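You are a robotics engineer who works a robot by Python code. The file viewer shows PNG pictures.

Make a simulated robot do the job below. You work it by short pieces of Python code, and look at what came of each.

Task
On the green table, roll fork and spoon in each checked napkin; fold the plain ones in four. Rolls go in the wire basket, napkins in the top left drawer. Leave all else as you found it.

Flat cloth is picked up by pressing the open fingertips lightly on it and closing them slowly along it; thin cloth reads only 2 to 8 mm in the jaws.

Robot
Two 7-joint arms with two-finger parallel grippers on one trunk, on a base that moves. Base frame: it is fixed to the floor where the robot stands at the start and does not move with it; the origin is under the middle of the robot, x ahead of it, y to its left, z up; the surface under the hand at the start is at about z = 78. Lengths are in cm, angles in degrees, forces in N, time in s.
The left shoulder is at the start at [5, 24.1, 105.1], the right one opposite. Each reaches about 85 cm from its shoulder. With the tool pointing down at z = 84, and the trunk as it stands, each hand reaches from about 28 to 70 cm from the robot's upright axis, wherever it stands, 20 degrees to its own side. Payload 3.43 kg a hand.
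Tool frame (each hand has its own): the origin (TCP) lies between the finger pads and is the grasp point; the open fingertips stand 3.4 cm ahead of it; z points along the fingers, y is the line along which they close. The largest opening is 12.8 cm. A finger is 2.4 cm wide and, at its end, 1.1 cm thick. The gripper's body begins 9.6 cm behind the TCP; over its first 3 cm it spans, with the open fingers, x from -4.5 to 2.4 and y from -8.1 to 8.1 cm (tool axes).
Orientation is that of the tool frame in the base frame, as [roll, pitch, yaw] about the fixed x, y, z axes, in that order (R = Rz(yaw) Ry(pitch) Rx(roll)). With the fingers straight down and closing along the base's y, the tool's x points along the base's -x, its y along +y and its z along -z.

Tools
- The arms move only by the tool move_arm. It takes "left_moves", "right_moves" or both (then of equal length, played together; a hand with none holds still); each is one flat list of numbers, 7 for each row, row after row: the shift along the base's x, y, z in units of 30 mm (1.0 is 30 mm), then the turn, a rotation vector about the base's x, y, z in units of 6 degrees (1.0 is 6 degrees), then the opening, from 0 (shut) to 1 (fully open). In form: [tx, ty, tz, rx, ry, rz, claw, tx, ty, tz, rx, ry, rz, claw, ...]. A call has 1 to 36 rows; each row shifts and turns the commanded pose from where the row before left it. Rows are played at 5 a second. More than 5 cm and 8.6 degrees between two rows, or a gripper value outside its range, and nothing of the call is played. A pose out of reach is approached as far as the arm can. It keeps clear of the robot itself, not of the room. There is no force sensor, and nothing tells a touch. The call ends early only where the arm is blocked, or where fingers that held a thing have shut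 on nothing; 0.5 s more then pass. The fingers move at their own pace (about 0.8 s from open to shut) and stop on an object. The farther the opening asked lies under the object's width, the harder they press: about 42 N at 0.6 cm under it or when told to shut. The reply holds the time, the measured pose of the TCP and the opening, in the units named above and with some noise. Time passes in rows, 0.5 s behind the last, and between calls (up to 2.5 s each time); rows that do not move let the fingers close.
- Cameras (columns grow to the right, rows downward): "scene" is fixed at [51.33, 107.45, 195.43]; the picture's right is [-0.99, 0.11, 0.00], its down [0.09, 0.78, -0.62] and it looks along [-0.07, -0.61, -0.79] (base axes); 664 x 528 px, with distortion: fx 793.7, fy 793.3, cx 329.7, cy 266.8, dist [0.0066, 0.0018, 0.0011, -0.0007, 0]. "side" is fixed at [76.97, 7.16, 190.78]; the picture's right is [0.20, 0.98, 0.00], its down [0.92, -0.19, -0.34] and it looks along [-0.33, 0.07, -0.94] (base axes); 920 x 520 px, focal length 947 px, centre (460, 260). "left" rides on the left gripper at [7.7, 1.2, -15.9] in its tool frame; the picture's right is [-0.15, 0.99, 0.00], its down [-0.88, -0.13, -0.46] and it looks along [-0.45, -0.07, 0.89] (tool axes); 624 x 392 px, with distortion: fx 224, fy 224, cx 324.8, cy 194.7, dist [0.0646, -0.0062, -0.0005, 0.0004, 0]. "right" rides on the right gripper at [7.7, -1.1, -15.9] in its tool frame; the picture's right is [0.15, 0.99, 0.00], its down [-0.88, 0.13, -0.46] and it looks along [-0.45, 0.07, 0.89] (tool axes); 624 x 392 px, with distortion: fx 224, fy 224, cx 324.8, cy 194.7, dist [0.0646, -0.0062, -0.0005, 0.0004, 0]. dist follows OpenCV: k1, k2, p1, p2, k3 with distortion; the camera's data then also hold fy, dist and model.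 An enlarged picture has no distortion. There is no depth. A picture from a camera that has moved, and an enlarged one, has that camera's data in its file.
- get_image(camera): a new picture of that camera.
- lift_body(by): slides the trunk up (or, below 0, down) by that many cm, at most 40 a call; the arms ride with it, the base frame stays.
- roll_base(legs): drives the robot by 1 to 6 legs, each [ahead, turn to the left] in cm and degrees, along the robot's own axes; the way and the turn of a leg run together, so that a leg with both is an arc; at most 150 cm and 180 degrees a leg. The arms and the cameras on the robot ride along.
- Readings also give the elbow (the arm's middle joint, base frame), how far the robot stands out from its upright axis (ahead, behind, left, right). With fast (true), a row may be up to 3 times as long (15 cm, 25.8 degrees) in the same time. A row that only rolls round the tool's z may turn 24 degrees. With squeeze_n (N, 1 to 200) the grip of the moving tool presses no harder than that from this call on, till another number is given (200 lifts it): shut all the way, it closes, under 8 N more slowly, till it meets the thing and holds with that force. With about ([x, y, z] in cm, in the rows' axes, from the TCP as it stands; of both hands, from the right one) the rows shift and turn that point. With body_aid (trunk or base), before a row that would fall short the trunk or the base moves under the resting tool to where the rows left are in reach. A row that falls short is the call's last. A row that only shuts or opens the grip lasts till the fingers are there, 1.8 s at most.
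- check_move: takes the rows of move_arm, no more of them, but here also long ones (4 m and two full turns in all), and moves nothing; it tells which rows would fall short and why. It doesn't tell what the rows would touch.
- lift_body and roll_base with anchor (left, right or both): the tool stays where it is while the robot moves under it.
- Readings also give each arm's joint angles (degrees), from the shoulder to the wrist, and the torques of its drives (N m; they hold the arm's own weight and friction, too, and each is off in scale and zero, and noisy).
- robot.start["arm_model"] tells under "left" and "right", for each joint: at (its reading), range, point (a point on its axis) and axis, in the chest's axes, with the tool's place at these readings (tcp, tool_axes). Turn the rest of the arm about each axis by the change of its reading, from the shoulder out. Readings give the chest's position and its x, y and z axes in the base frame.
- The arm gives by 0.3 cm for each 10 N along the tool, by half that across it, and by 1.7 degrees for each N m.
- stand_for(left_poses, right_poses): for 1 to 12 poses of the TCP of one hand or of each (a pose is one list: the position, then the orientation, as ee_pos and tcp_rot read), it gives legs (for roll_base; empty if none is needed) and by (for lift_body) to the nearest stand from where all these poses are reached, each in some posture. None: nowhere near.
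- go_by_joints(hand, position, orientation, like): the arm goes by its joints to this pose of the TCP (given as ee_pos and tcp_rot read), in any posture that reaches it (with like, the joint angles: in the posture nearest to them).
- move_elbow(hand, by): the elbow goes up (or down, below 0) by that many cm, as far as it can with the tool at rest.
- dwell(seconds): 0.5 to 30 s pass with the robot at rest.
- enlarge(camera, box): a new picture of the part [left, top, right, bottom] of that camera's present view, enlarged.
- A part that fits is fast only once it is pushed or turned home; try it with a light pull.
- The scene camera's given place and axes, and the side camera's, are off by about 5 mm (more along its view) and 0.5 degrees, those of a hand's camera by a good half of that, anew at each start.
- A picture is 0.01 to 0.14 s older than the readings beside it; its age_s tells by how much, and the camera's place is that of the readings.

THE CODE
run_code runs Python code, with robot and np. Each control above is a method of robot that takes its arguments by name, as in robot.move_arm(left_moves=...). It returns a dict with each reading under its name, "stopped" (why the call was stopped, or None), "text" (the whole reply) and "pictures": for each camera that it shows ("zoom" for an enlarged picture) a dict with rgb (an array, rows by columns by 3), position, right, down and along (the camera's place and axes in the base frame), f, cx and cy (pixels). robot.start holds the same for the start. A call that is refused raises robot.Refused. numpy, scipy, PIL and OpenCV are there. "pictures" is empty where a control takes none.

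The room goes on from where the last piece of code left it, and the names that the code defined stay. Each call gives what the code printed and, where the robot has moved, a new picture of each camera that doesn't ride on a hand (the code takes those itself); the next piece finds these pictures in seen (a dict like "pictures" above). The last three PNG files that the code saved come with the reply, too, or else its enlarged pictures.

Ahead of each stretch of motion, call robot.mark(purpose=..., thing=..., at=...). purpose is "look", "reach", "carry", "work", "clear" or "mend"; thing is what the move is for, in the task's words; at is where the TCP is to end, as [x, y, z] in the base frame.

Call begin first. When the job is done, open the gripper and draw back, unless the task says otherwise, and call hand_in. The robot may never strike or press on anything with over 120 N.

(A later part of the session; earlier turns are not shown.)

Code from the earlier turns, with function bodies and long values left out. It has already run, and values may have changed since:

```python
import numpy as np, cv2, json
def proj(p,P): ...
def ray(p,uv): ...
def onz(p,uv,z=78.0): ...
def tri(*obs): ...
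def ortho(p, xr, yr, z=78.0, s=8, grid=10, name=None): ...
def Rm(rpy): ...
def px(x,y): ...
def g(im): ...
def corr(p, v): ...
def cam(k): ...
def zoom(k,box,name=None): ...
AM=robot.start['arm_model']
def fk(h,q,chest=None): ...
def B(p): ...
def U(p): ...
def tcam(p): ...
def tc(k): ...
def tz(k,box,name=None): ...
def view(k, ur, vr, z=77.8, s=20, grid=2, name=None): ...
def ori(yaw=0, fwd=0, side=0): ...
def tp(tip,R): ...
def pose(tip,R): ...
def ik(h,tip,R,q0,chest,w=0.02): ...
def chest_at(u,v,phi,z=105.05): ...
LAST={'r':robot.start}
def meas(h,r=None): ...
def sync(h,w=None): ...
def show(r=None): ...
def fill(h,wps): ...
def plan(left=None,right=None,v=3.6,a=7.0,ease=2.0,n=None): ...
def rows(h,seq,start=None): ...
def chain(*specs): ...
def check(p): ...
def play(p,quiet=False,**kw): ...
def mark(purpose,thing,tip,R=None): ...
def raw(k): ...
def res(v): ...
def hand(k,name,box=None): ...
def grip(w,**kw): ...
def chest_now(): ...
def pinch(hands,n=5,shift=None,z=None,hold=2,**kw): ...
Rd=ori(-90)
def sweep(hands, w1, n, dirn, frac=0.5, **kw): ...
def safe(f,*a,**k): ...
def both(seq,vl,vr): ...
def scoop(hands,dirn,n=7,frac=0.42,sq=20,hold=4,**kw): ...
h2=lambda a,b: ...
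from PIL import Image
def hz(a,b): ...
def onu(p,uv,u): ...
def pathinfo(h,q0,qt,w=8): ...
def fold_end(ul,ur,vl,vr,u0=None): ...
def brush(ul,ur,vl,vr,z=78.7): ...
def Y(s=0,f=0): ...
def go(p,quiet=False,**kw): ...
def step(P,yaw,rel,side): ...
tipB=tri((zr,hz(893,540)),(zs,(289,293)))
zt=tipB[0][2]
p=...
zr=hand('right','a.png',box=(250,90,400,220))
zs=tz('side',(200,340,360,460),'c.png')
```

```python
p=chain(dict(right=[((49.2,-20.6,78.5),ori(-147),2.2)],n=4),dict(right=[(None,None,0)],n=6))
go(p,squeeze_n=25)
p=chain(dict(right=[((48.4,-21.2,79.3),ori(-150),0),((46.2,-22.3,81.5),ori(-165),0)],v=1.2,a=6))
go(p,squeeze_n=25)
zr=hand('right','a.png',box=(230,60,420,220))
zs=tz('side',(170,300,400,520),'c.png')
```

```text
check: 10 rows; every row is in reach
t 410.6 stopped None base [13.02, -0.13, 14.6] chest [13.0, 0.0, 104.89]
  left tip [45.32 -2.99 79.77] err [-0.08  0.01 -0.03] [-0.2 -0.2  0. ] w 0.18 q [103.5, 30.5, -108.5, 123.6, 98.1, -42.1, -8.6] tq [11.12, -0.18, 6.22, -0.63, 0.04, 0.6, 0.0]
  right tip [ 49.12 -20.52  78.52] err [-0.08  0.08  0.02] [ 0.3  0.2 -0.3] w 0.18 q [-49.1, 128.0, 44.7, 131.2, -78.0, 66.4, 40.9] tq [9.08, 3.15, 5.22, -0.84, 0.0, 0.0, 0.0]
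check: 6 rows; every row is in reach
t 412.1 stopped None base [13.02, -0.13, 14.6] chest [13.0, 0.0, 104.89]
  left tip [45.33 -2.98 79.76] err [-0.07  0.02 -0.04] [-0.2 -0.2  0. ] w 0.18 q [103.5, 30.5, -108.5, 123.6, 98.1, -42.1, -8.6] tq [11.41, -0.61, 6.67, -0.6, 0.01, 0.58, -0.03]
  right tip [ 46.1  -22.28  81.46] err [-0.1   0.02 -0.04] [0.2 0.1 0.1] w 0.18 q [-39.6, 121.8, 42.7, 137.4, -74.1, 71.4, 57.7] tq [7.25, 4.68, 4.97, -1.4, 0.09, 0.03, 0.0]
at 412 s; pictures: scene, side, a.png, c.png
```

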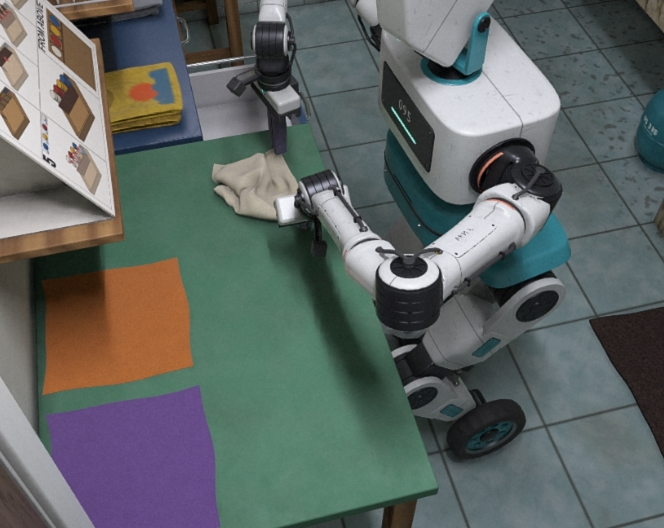

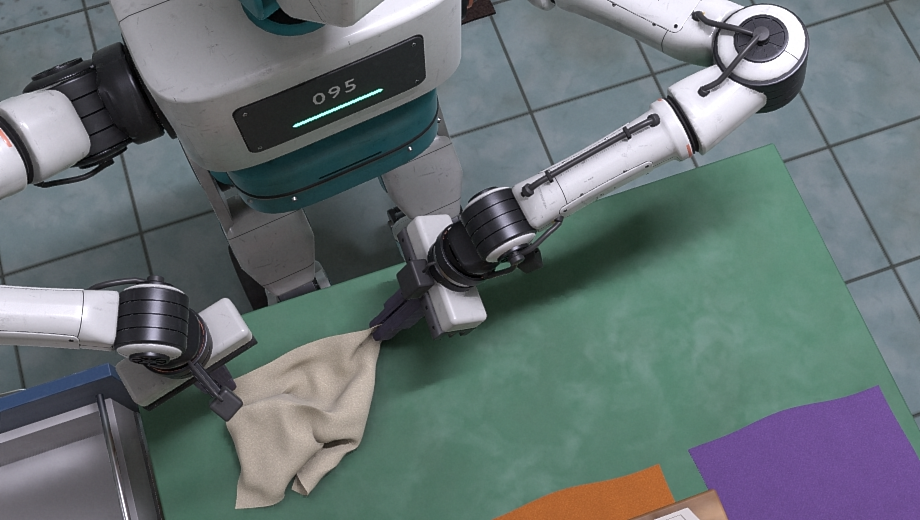

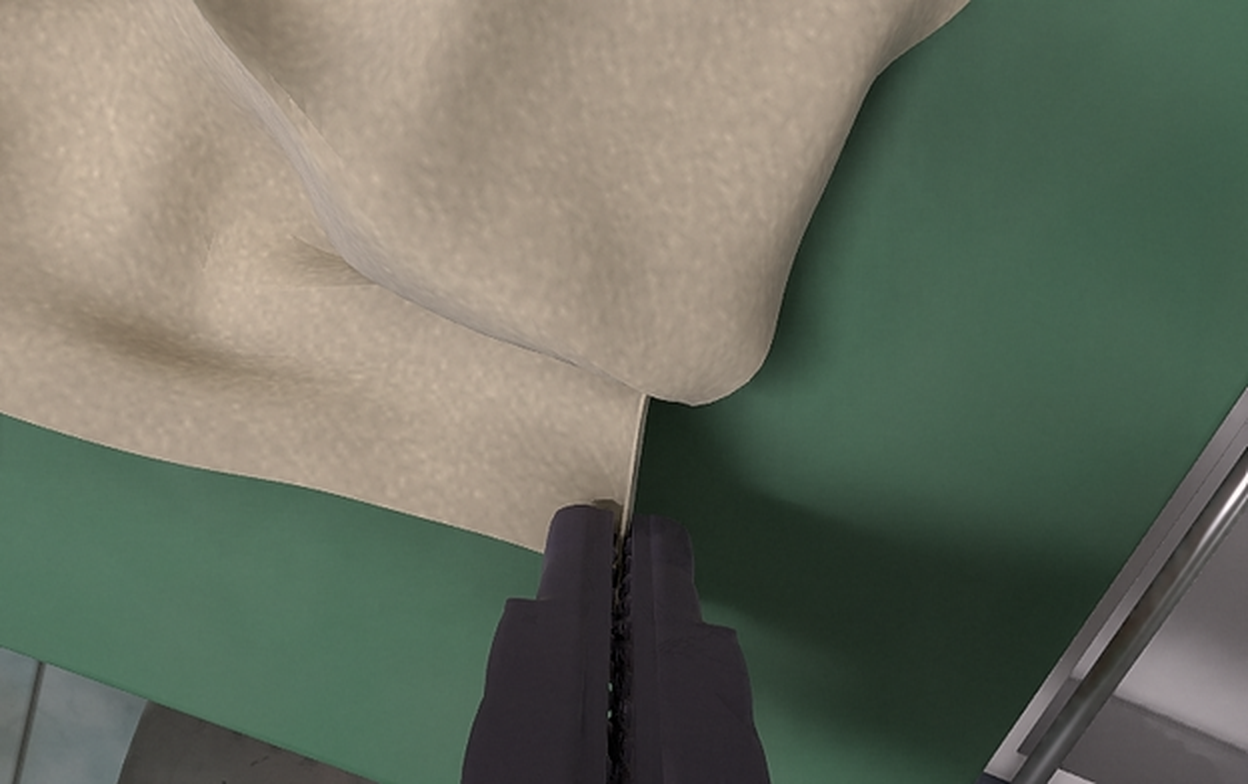

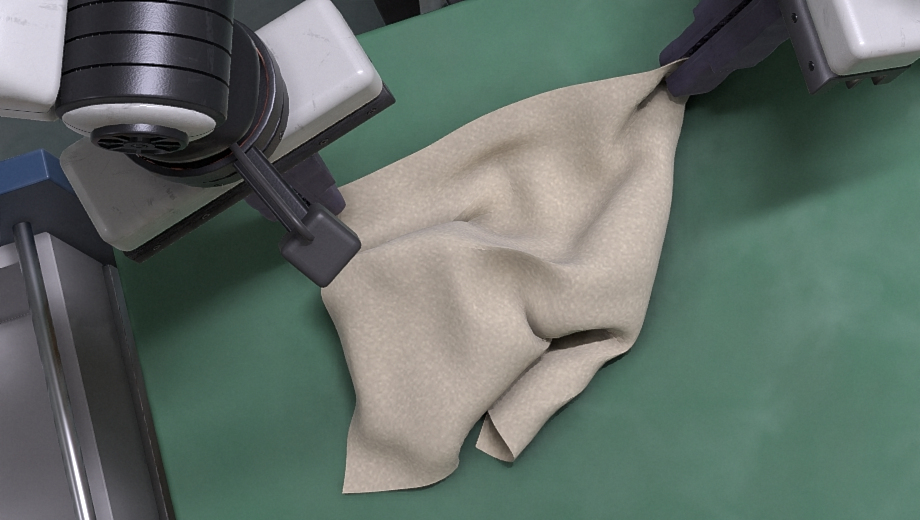

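```python
p=chain(dict(left=[((47.5,-2.8,84),ori(-90,0,-24),0),((54,-2.6,94),ori(-90,6,-12),0),((62.5,-2.5,103.5),ori(-90,14,-4),0)],
             right=[((47.3,-22.6,85),ori(-175),0),((53.8,-22.8,95),Y(0,2),0),((62.5,-22.9,104.3),Y(0,6),0)],v=2.2,a=6))
go(p,squeeze_n=25)
zr=hand('right','a.png')
zc=tz('scene',(120,30,330,250),'b.png')
zl=hand('left','c.png')
```

```text
check: 16 rows; every row is in reach
t 415.8 stopped None base [13.02, -0.13, 14.6] chest [13.0, 0.01, 104.91]
  left tip [ 62.38  -2.45 103.54] err [-0.12  0.05  0.04] [-0.  -0.1 -0.1] w 0.18 q [127.2, 0.9, -96.2, 66.8, 116.2, -89.1, -30.1] tq [12.97, 3.58, 5.01, -3.16, -0.31, 0.26, 0.02]
  right tip [ 62.39 -22.85 104.31] err [-0.11  0.05  0.01] [ 0.3 -0.1 -0.2] w 0.18 q [-32.8, 139.8, 54.6, 87.2, -54.0, 94.6, 43.2] tq [10.35, 4.1, 5.07, -3.34, -0.17, -0.12, -0.02]
at 417 s; pictures: scene, side, a.png, b.png, c.png
```

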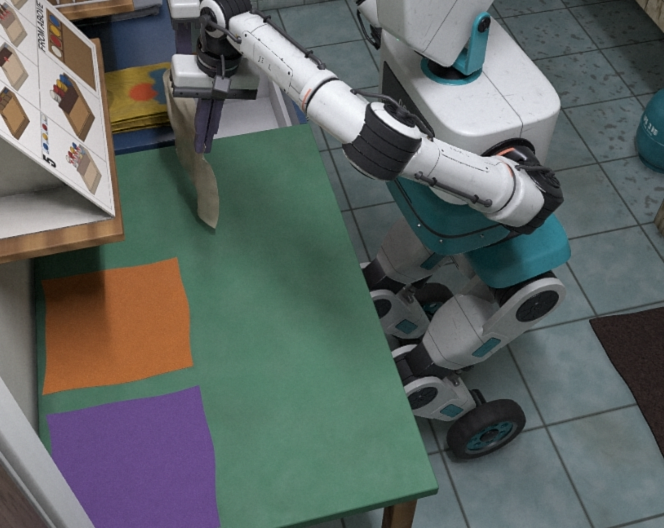

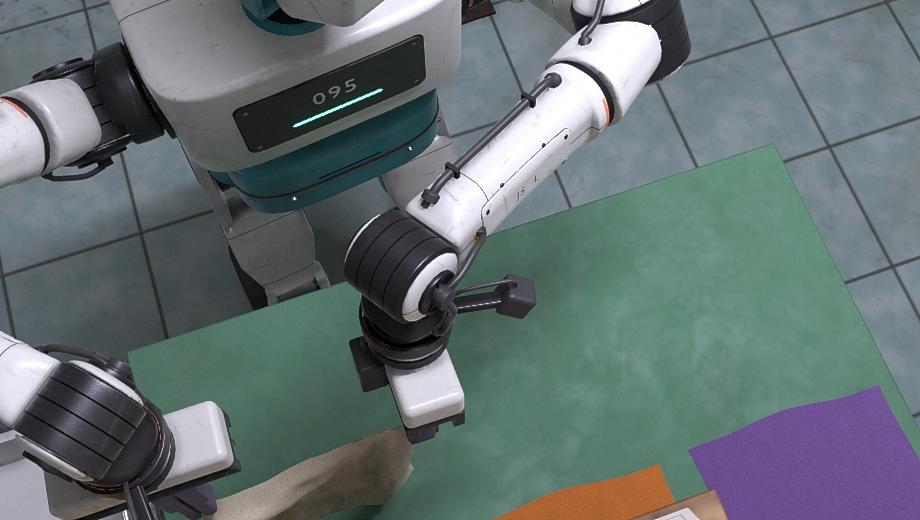

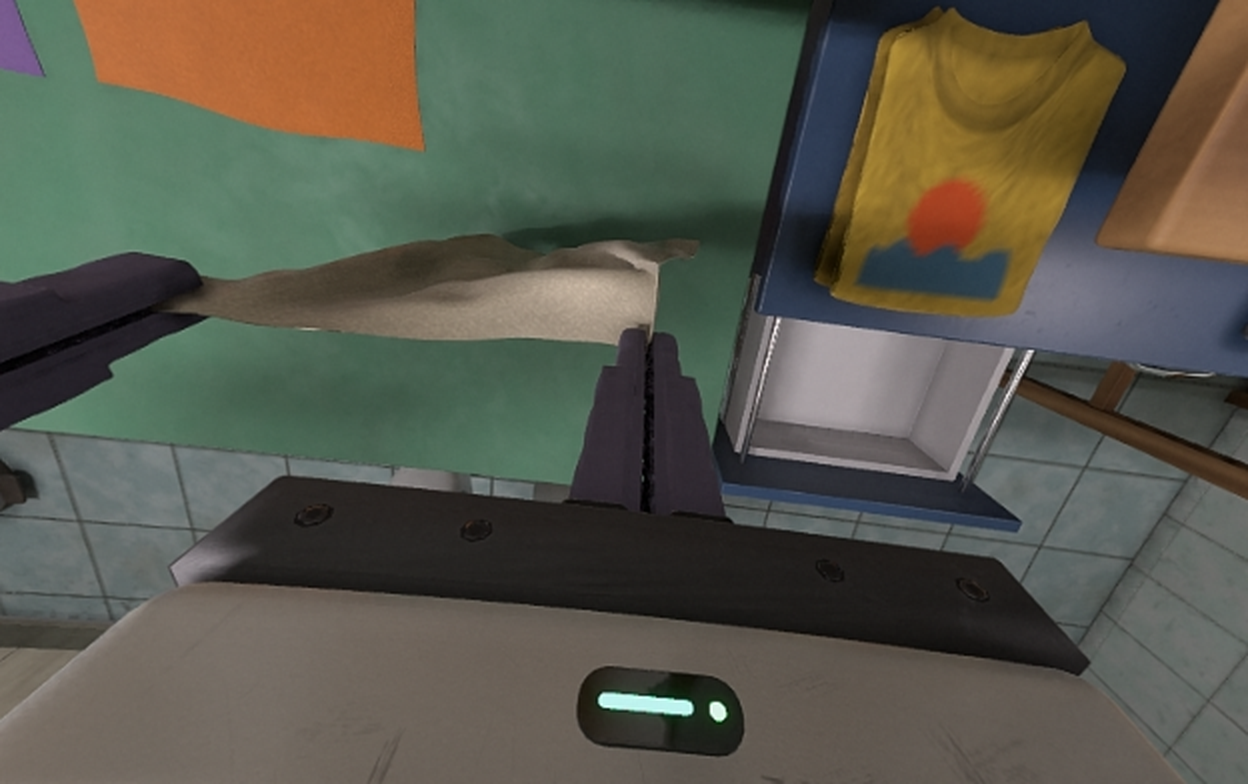

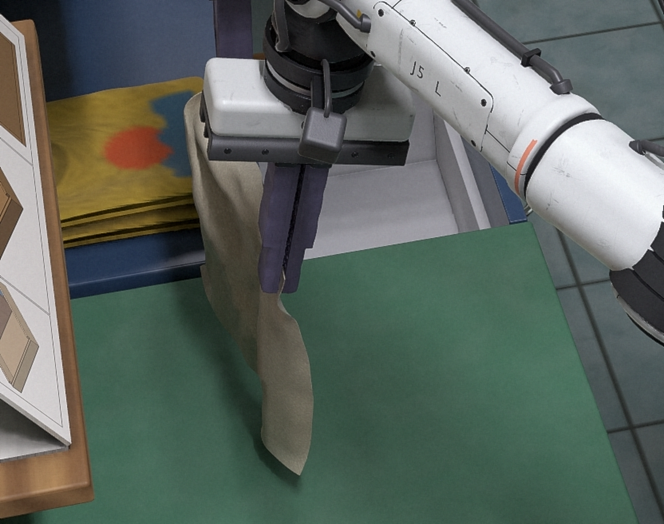

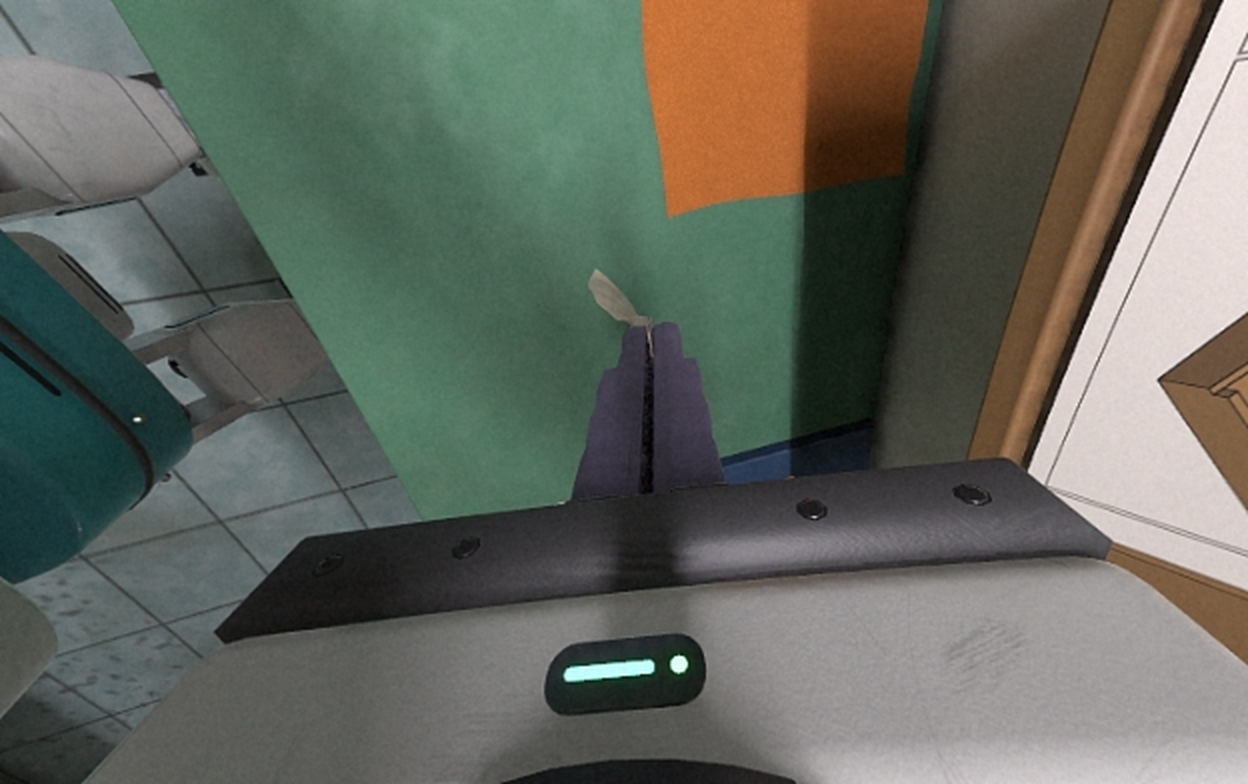

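```python
show()
```

```text
t 415.8 stopped None base [13.02, -0.13, 14.6] chest [13.0, 0.01, 104.91]
  left tip [ 62.38  -2.45 103.54] err [-0.12  0.05  0.04] [-0.  -0.1 -0.1] w 0.18 q [127.2, 0.9, -96.2, 66.8, 116.2, -89.1, -30.1] tq [12.97, 3.58, 5.01, -3.16, -0.31, 0.26, 0.02]
  right tip [ 62.39 -22.85 104.31] err [-0.11  0.05  0.01] [ 0.3 -0.1 -0.2] w 0.18 q [-32.8, 139.8, 54.6, 87.2, -54.0, 94.6, 43.2] tq [10.35, 4.1, 5.07, -3.34, -0.17, -0.12, -0.02]
at 417 s; pictures: none, as the robot has not moved
```

```python
p=tc('scene'); Image.fromarray(p['rgb']).resize((1328,1056),Image.LANCZOS).save('a.png')
p=tc('side'); Image.fromarray(p['rgb']).resize((1380,780),Image.LANCZOS).save('b.png')
p=hand('left','c.png')
```

```text
at 418 s; pictures: a.png, b.png, c.png
```

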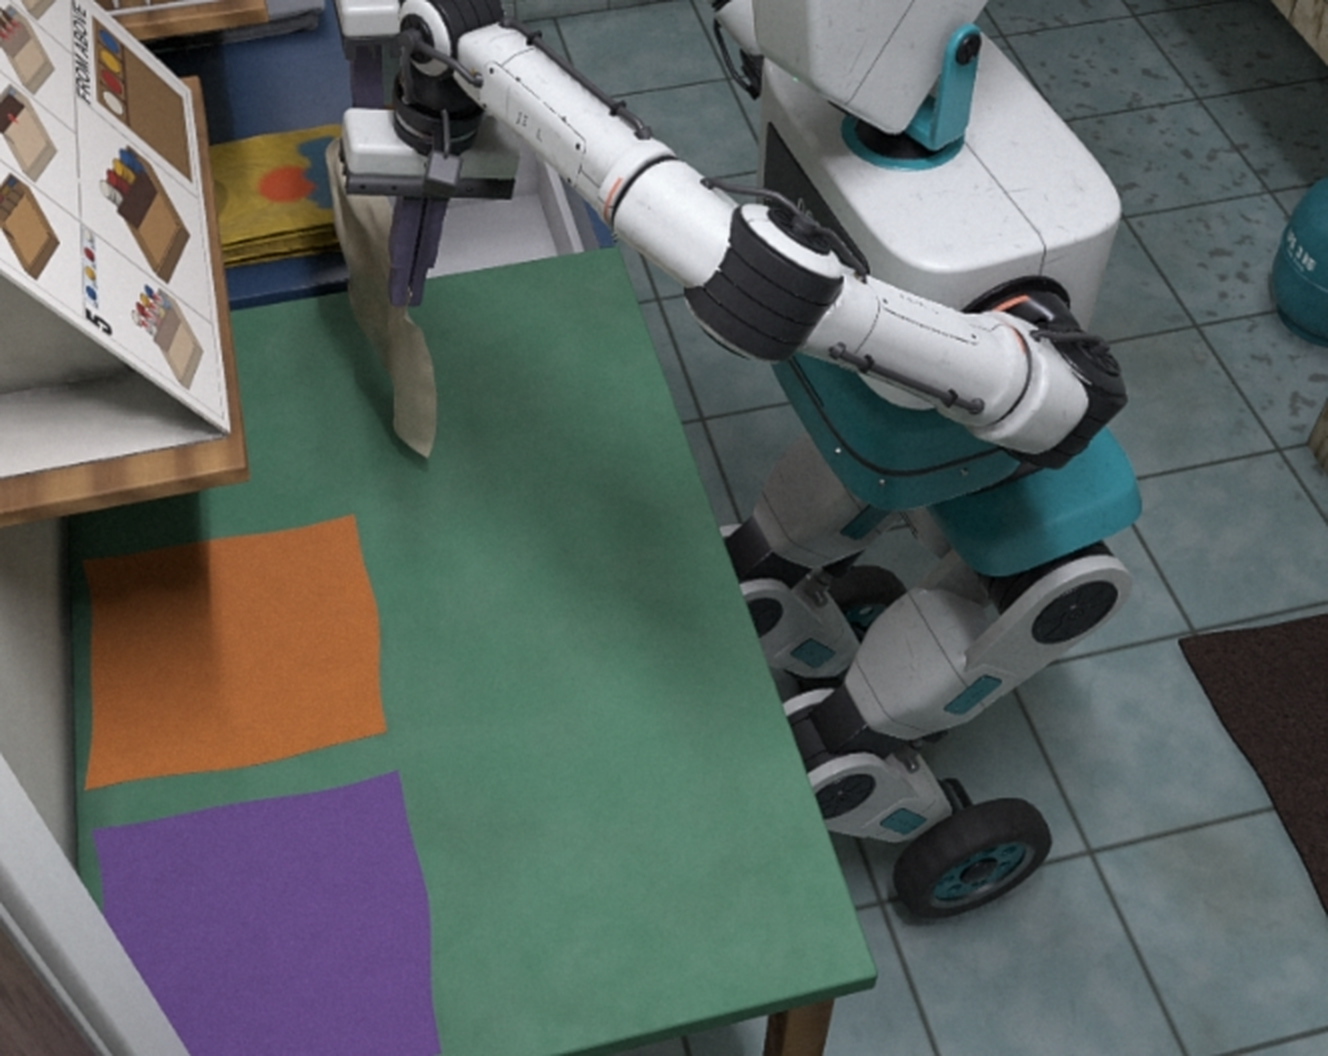

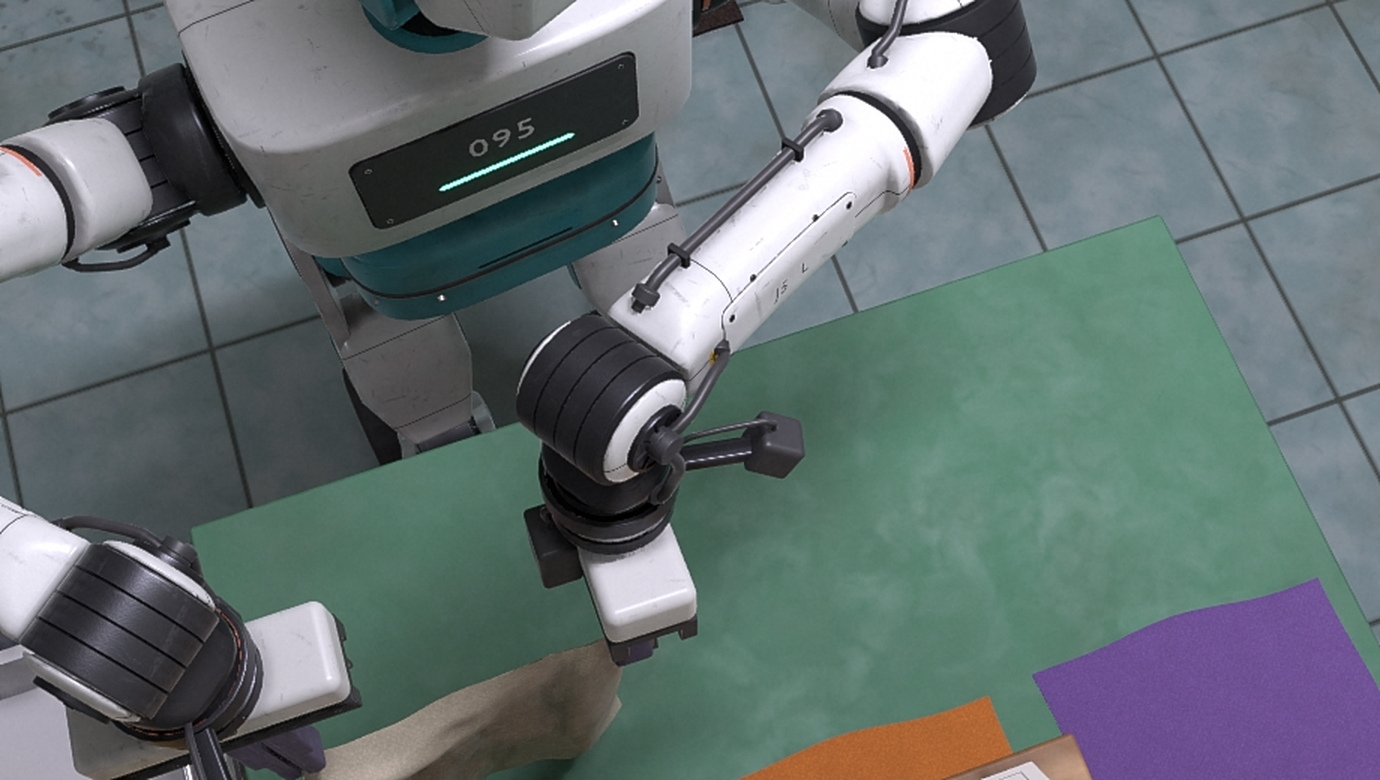

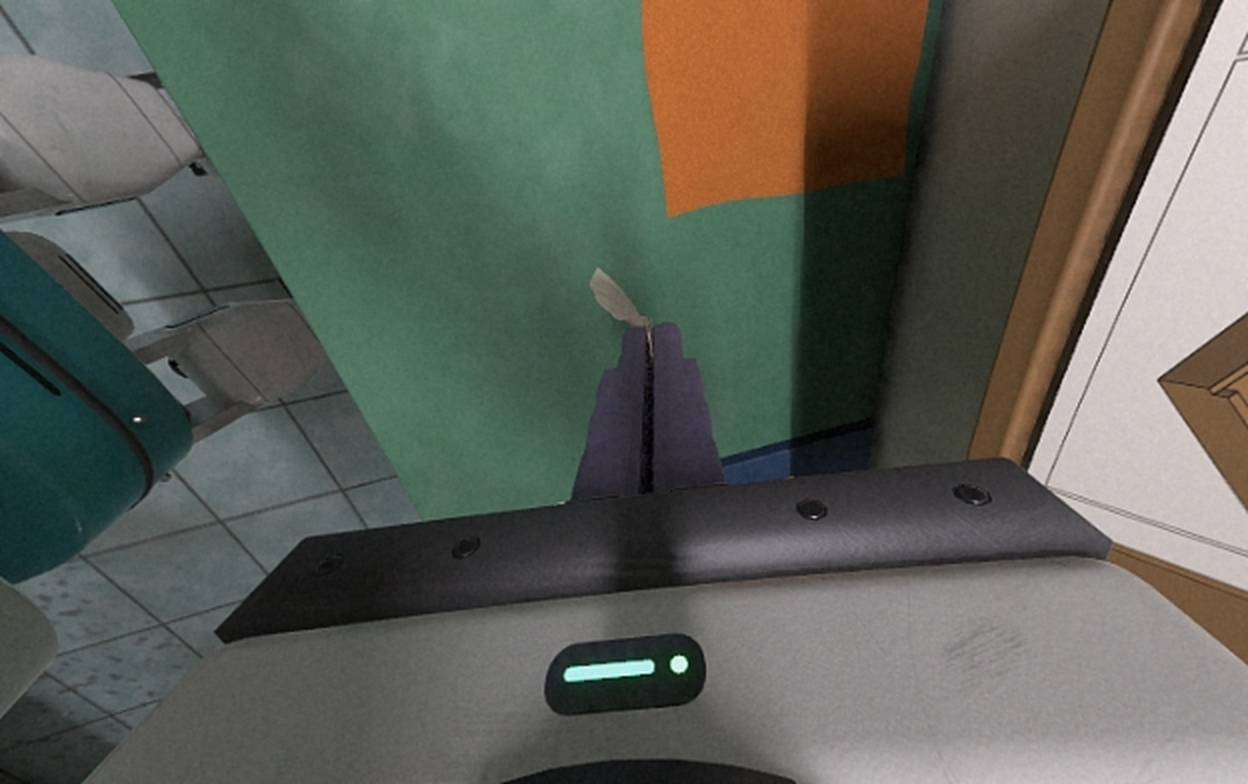

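```python
vl,vr=-2.5,-22.9
p=chain(dict(left=[((68.5,vl,102.8),ori(-90,25,-4),0)],right=[((68.0,vr,103.6),Y(0,20),0)],v=1.6,a=4),
        dict(left=[((68.5,vl,102.0),ori(-90,25,-4),0)],right=[((68.0,vr,102.8),Y(0,20),0)],n=4),
        dict(left=[((66.5,vl,100.4),ori(-90,24,-4),0),((61.5,vl,98.4),ori(-90,20,-3),0),((56,vl,94.6),ori(-90,16,-2),0)],
             right=[((65.8,vr,101.2),Y(0,18),0),((60.7,vr,99.2),Y(0,12),0),((55,vr,95.3),Y(0,6),0)],v=1.8))
mark('mend','beige napkin',(56,vl,94.6),ori(-90,16,-2))
go(p,squeeze_n=25)
p1=tc('scene'); Image.fromarray(tz('scene',[90,60,330,270])['rgb']).save('a.png')
p=hand('right','b.png'); p=hand('left','c.png')
```

```text
check: 21 rows; every row is in reach
t 422.4 stopped None base [13.02, -0.13, 14.6] chest [13.0, 0.0, 104.92]
  left tip [55.94 -2.42 94.6 ] err [-0.06  0.08 -0.  ] [ 0.  -0.3  0. ] w 0.18 q [127.3, 6.3, -100.7, 95.2, 111.0, -76.7, -10.8] tq [10.91, 3.34, 5.56, -3.54, -0.35, 0.09, 0.05]
  right tip [ 54.86 -22.84  95.33] err [-0.14  0.06  0.03] [0.4 0.1 0. ] w 0.18 q [-29.0, 127.7, 50.4, 115.6, -59.4, 84.6, 57.1] tq [8.9, 4.19, 5.66, -2.69, -0.04, 0.02, 0.06]
at 423 s; pictures: scene, side, a.png, b.png, c.png
```

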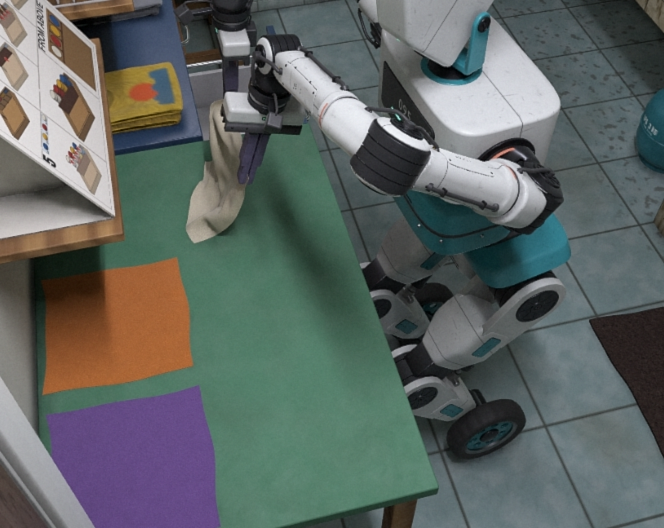

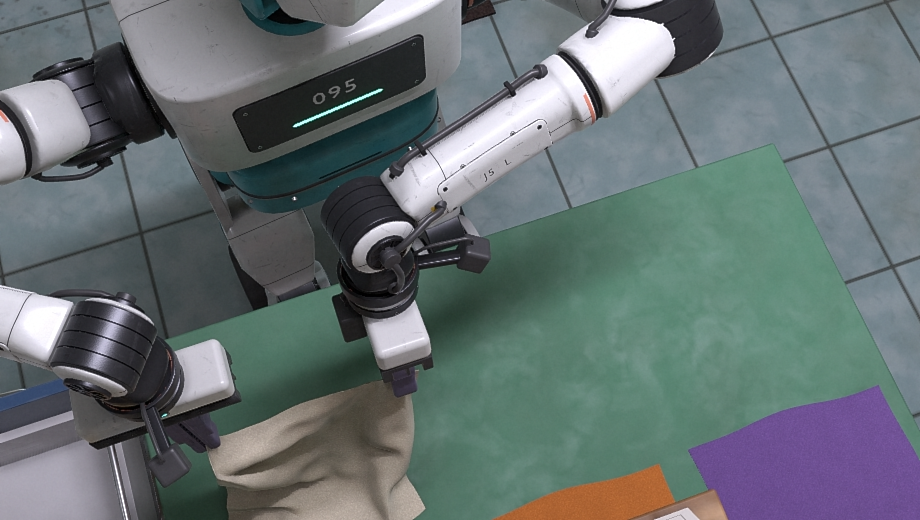

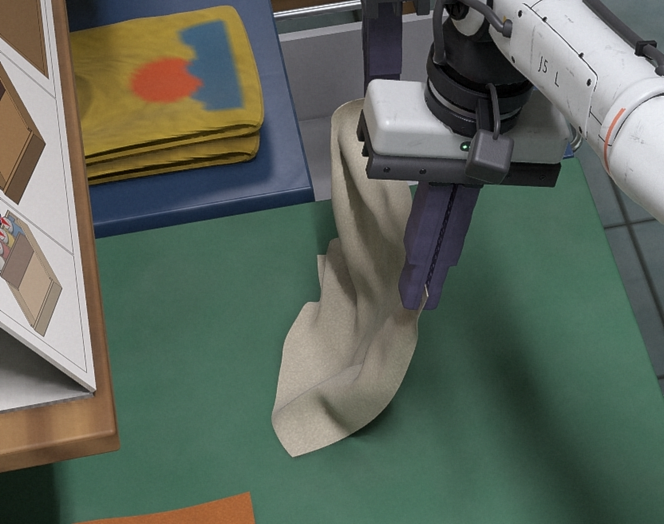

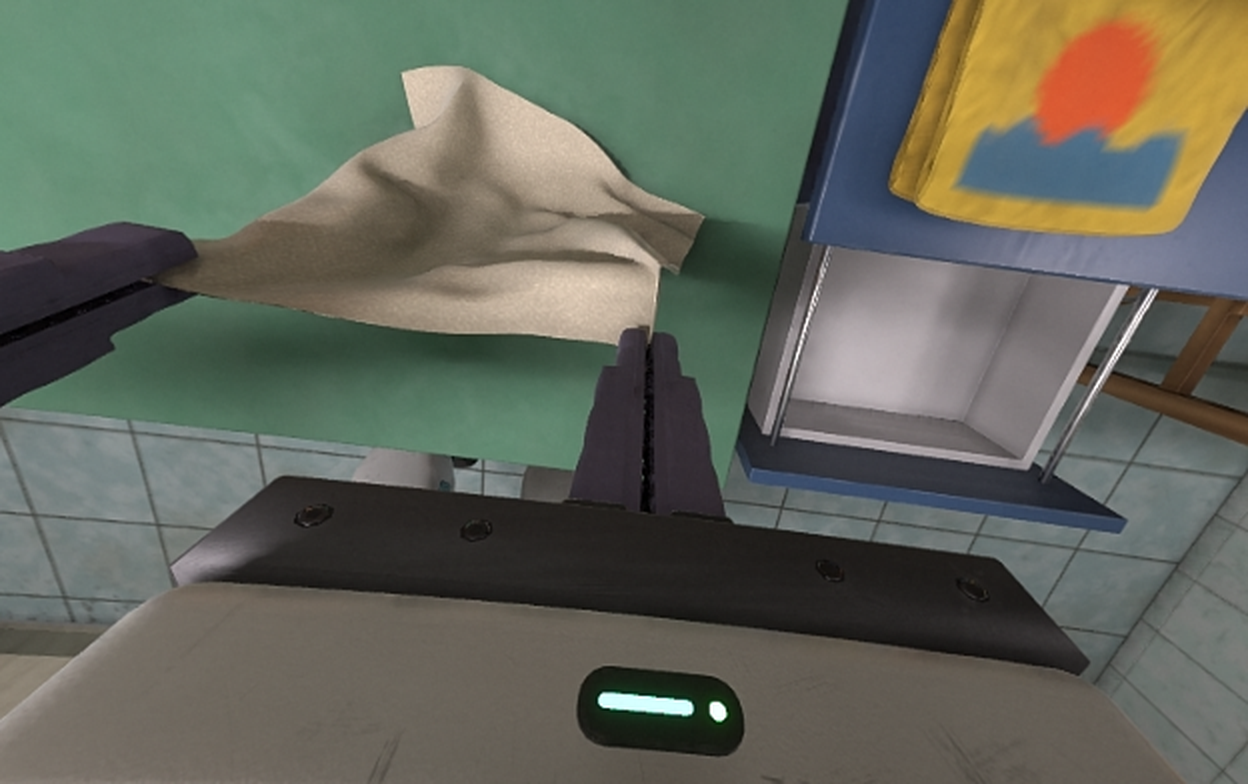

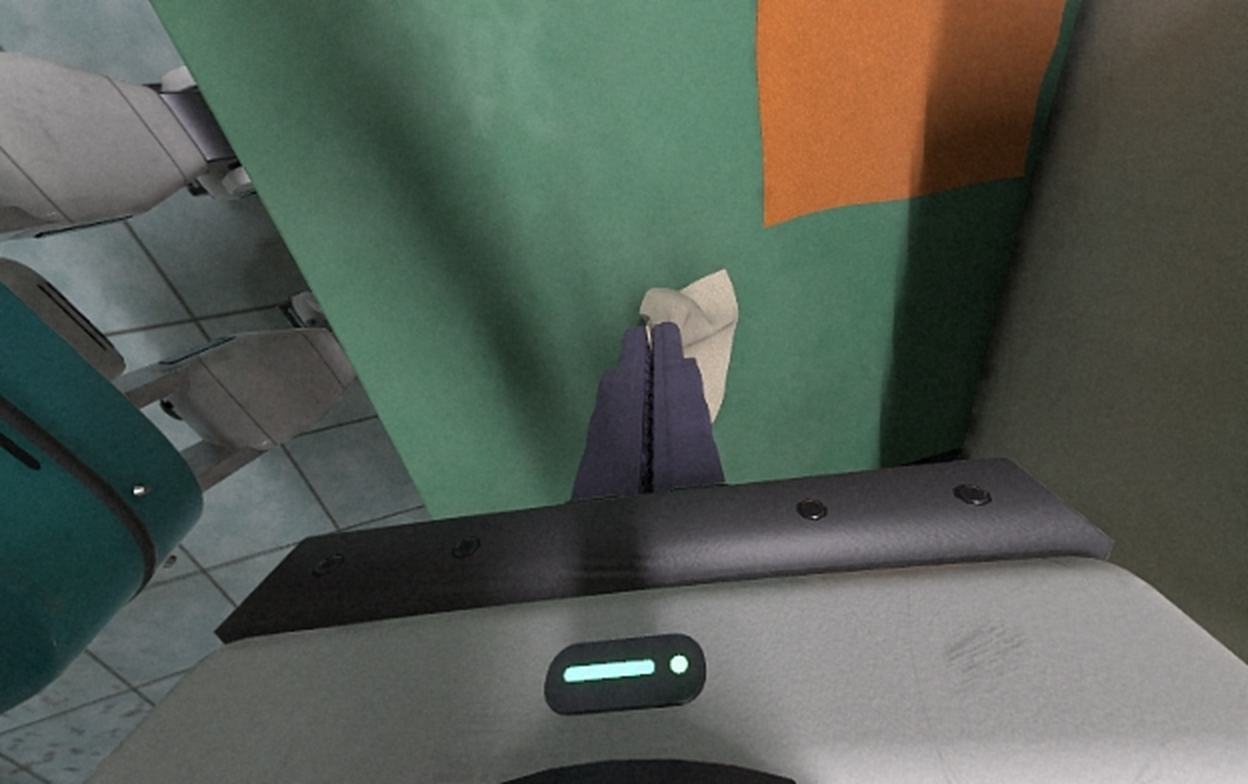

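```python
a=view('scene',(50,74),(-30,4),s=25,name='a.png')
b=view('right',(50,74),(-30,4),s=25,name='b.png')
c=tz('side',[180,360,450,520]); Image.fromarray(c['rgb']).save('c.png')
```

```text
at 423 s; pictures: a.png, b.png, c.png
```

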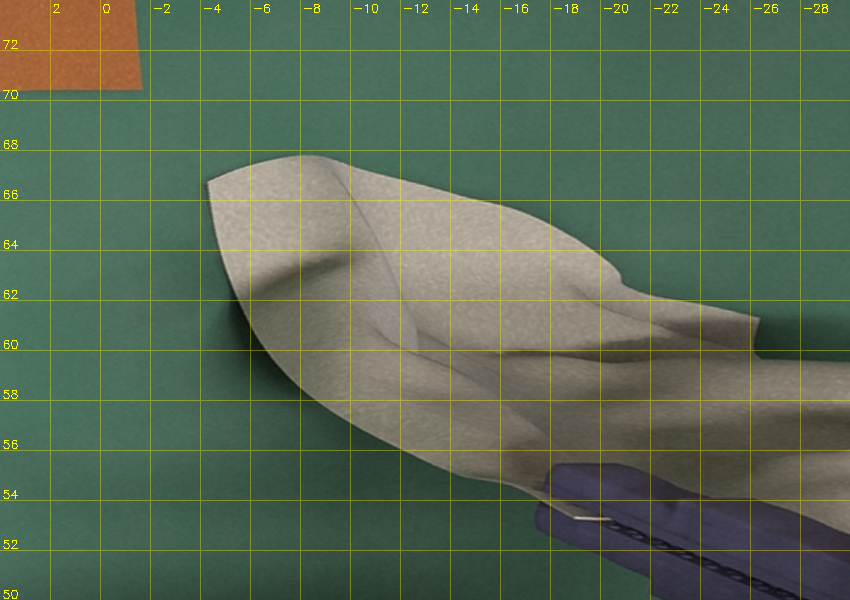

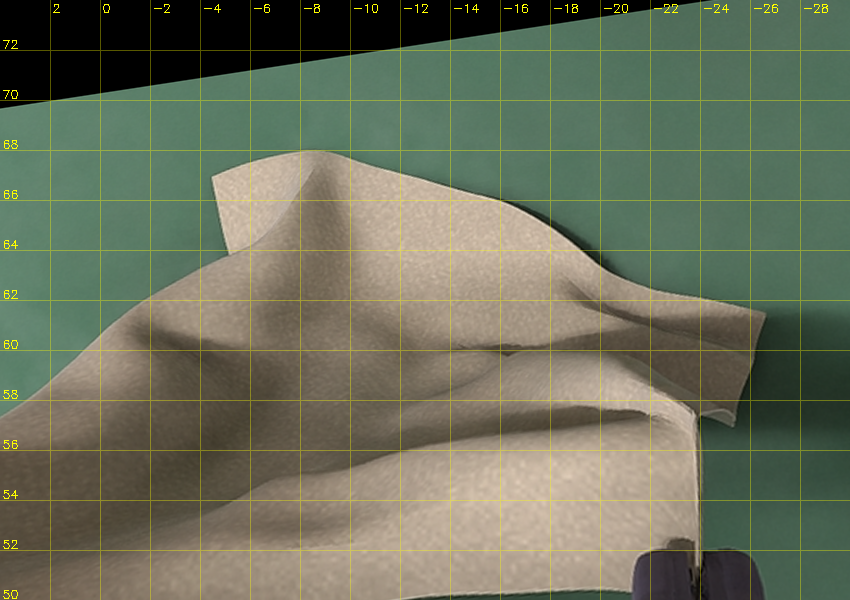

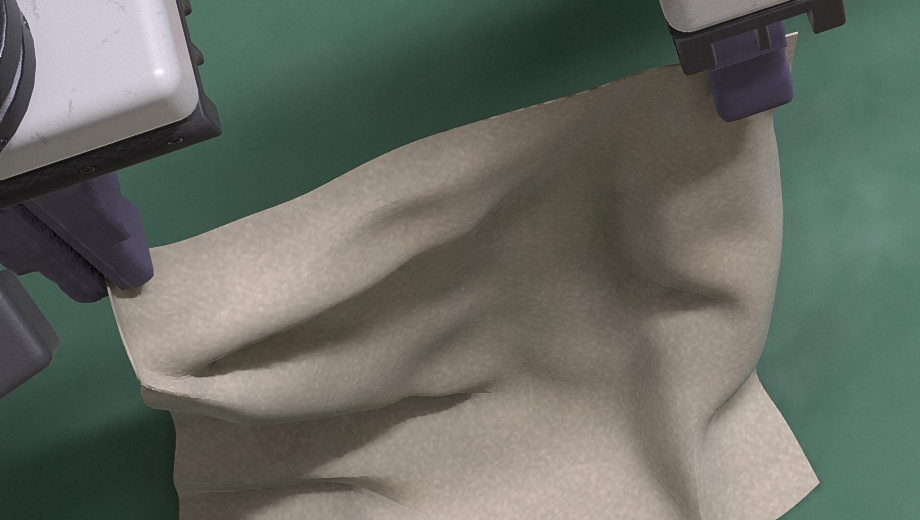

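```python
p=chain(dict(left=[((60,-4.5,98.3),ori(-90,18,-2),0),((60,-6,98.0),ori(-90,18,-2),0),((54.5,-6.2,93),ori(-90,14,-1),0)],
             right=[((63.5,-24.6,101.2),Y(0,12),0),((63.8,-26.2,99.2),Y(0,12),0),((54.8,-26.7,92.6),Y(0,2),0)],v=1.4))
mark('mend','beige napkin',(54.5,-6.2,93),ori(-90,14,-1))
go(p)
a=view('scene',(48,74),(-34,2),s=25,name='a.png')
b=view('right',(48,74),(-34,2),s=25,name='b.png')
c=tz('side',[150,340,450,520]); Image.fromarray(c['rgb']).save('c.png')
```

```text
check: 20 rows; every row is in reach
t 427.6 stopped None base [13.02, -0.13, 14.6] chest [13.0, 0.01, 104.99]
  left tip [54.43 -6.16 93.04] err [-0.07  0.04  0.04] [ 0.  -0.3  0.1] w 0.18 q [126.3, -1.0, -100.5, 90.9, 112.5, -76.9, -8.4] tq [10.6, 3.47, 5.61, -3.88, -0.24, -0.04, -0.07]
  right tip [ 54.62 -26.69  92.66] err [-0.18  0.01  0.06] [0.2 0.  0.1] w 0.18 q [-31.7, 121.5, 48.1, 115.0, -62.6, 87.7, 52.2] tq [8.23, 6.05, 5.94, -2.58, 0.04, 0.03, -0.01]
at 428 s; pictures: scene, side, a.png, b.png, c.png
```

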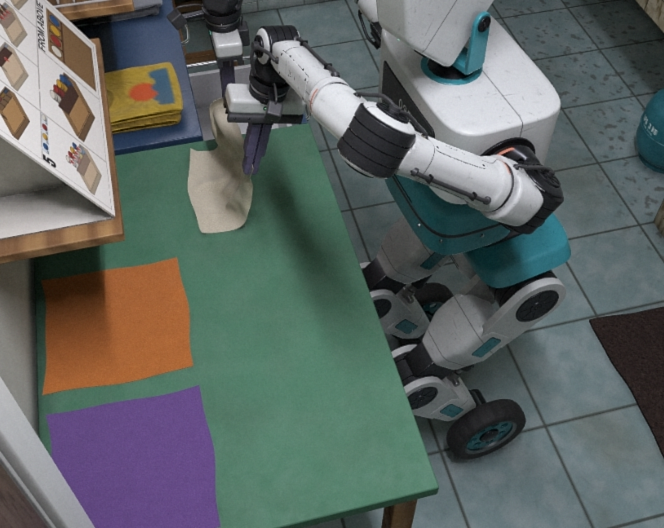

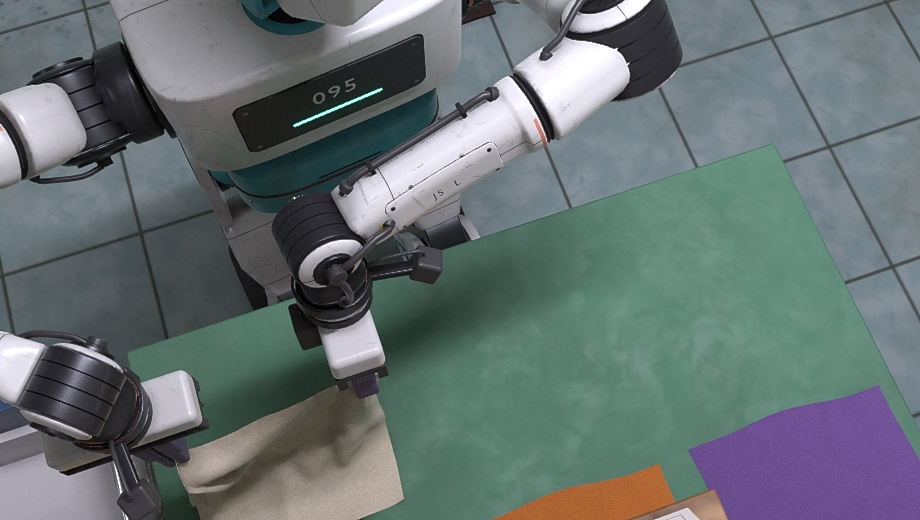

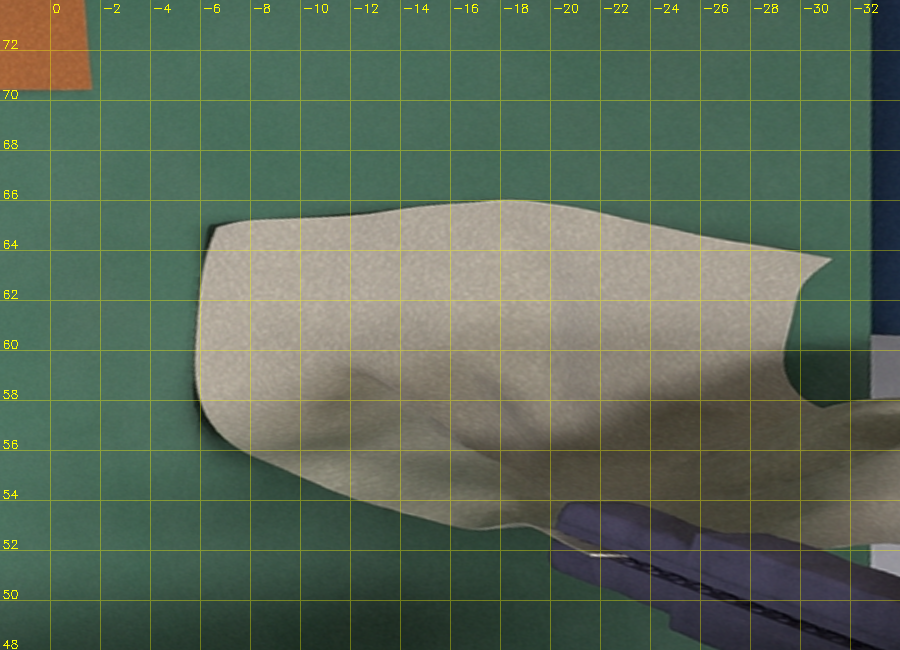

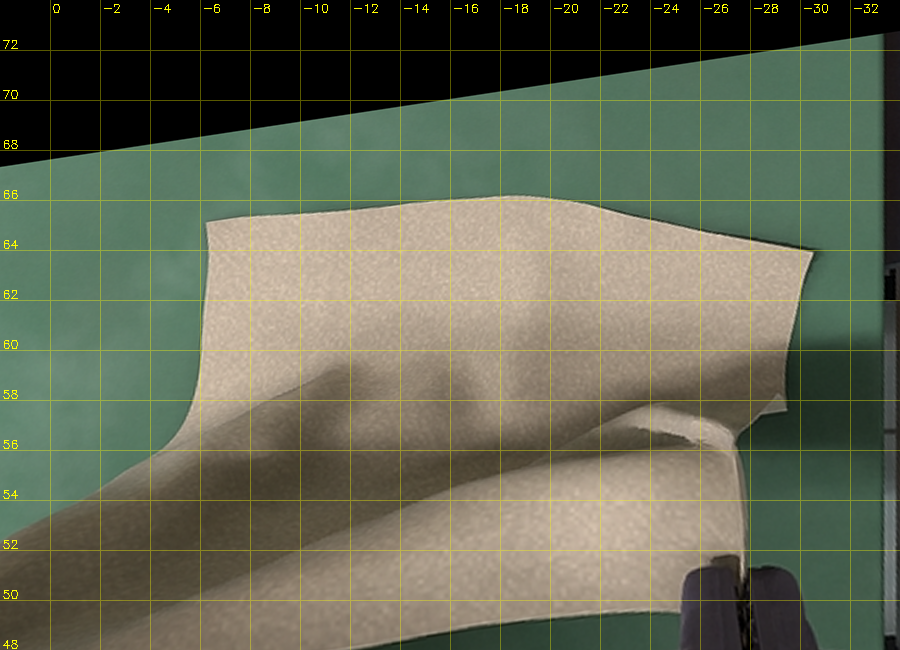

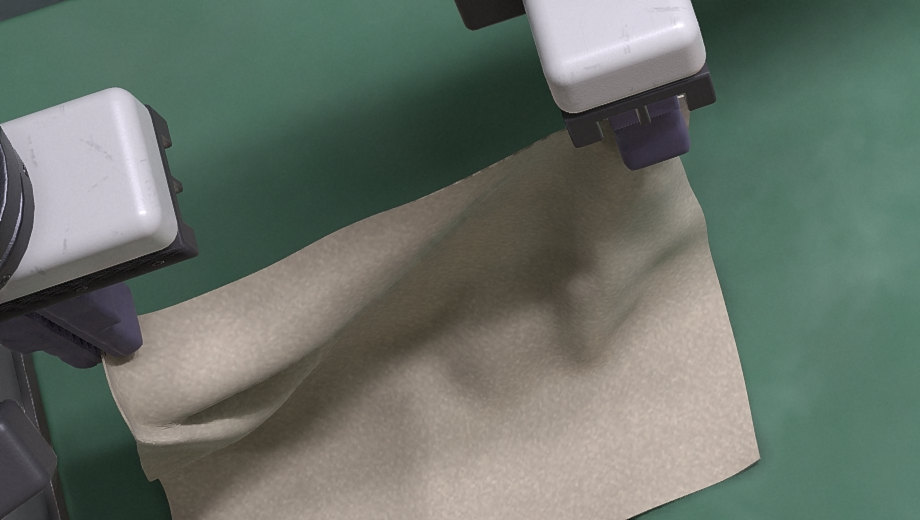

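```python
p=chain(dict(left=[((49.5,-7.0,88.2),ori(-90,12,0),0),((45,-7.5,83),ori(-90,10,0),0),((42.9,-7.7,79.4),ori(-90,8,0),0)],
             right=[((48.5,-27.5,87.6),Y(0,0),0),((43.2,-28.0,82.6),Y(0,0),0),((40.5,-28.2,79.0),Y(0,0),0)],v=1.6))
mark('mend','beige napkin',(42.9,-7.7,79.4),ori(-90,8,0))
go(p)
a=view('scene',(34,70),(-36,0),s=25,name='a.png')
b=view('side',(34,70),(-36,0),s=25,name='b.png')
c=hand('right','c.png',[200,60,440,220])
```

```text
check: 15 rows; right hand would fall short: row 12, 13, 14 (row 12: joint 4 at its end (1 is at the shoulder); short by 0.9 cm and 0.0 degrees; the last pose is in reach with the trunk moved by -10.0 cm; with body_aid the robot looks for a place from which the rows are in reach)
NOT PLAYED
Traceback (most recent call last):
  File "code160", line 4, in <module>
    go(p)
    ~~^^^
  File "code143", line 5, in go
    print('NOT PLAYED'); raise RuntimeError(str(c)[:200])
                         ^^^^^^^^^^^^^^^^^^^^^^^^^^^^^^^^
RuntimeError: right hand would fall short: row 12, 13, 14 (row 12: joint 4 at its end (1 is at the shoulder); short by 0.9 cm and 0.0 degrees; the last pose is in reach with the trunk moved by -10.0 cm; with body_a
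at 428 s; pictures: scene, side
```

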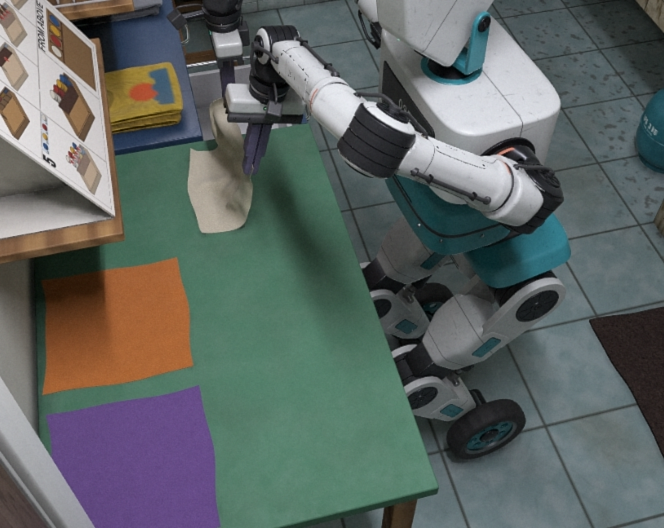

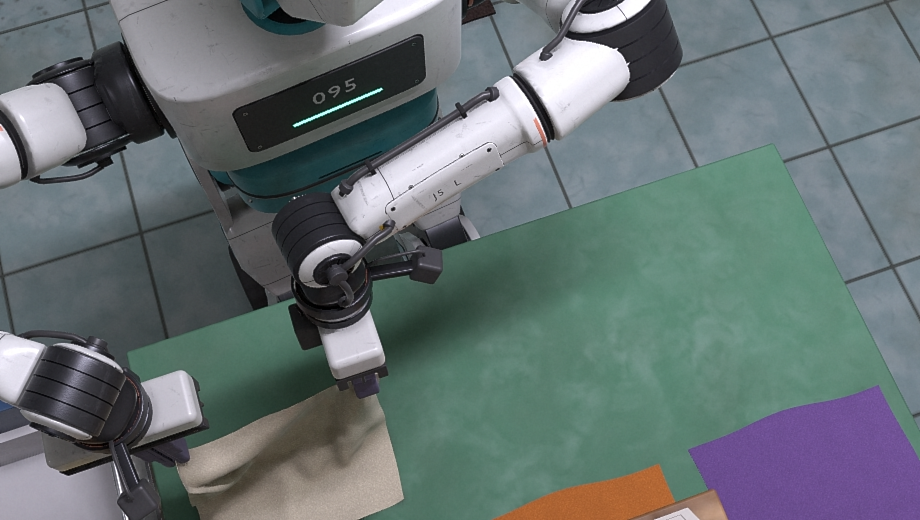

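```python
print(AM['right']['range'])
ch=chest_now(); q0=np.array(LAST['r']['right_joint angles'],float)
for name,tip,R in [('Y-6',(40.5,-28.2,79),Y(0,-6)),('Y-10',(40.5,-28.2,79),Y(0,-10)),('Rd',(40.9,-28,78),Rd),('Rd s8',(40.9,-28,78),ori(-90,0,8)),('Rd s12',(40.9,-28,78),ori(-90,0,12)),('Rd s16',(40.9,-28,78),ori(-90,0,16)),('Rd f-2 s8',(40.9,-28,78),ori(-90,-2,8)),('Rd 42',(42,-28,78),Rd),('Rd 43',(43,-28,78),Rd)]:
    q,e=ik('right',np.array(tip,float),R,q0,ch); print(name,q.round(0),round(e,2))
```

```text
[[-66.0, 170.0], [-23.0, 147.0], [-147.0, 147.0], [2.0, 144.0], [-164.0, 164.0], [-115.0, 115.0], [-172.0, 172.0]]
Y-6 [-36. 101.  36. 143. -80.  85.  65.] 0.23
Y-10 [-38. 104.  36. 140. -76.  84.  63.] 0.0
Rd [-32. 102.  29. 143. -85.  80. -25.] 2.15
Rd s8 [-37.  84.  39. 143. -86.  89. -34.] 1.48
Rd s12 [-41.  77.  44. 143. -86.  90. -39.] 0.97
Rd s16 [-44.  72.  48. 143. -85.  90. -43.] 0.36
Rd f-2 s8 [-39.  85.  40. 143. -85.  88. -34.] 0.78
Rd 42 [-35. 102.  32. 143. -86.  81. -24.] 1.3
Rd 43 [-38. 101.  35. 143. -87.  81. -24.] 0.52
at 428 s; pictures: none, as the robot has not moved
```

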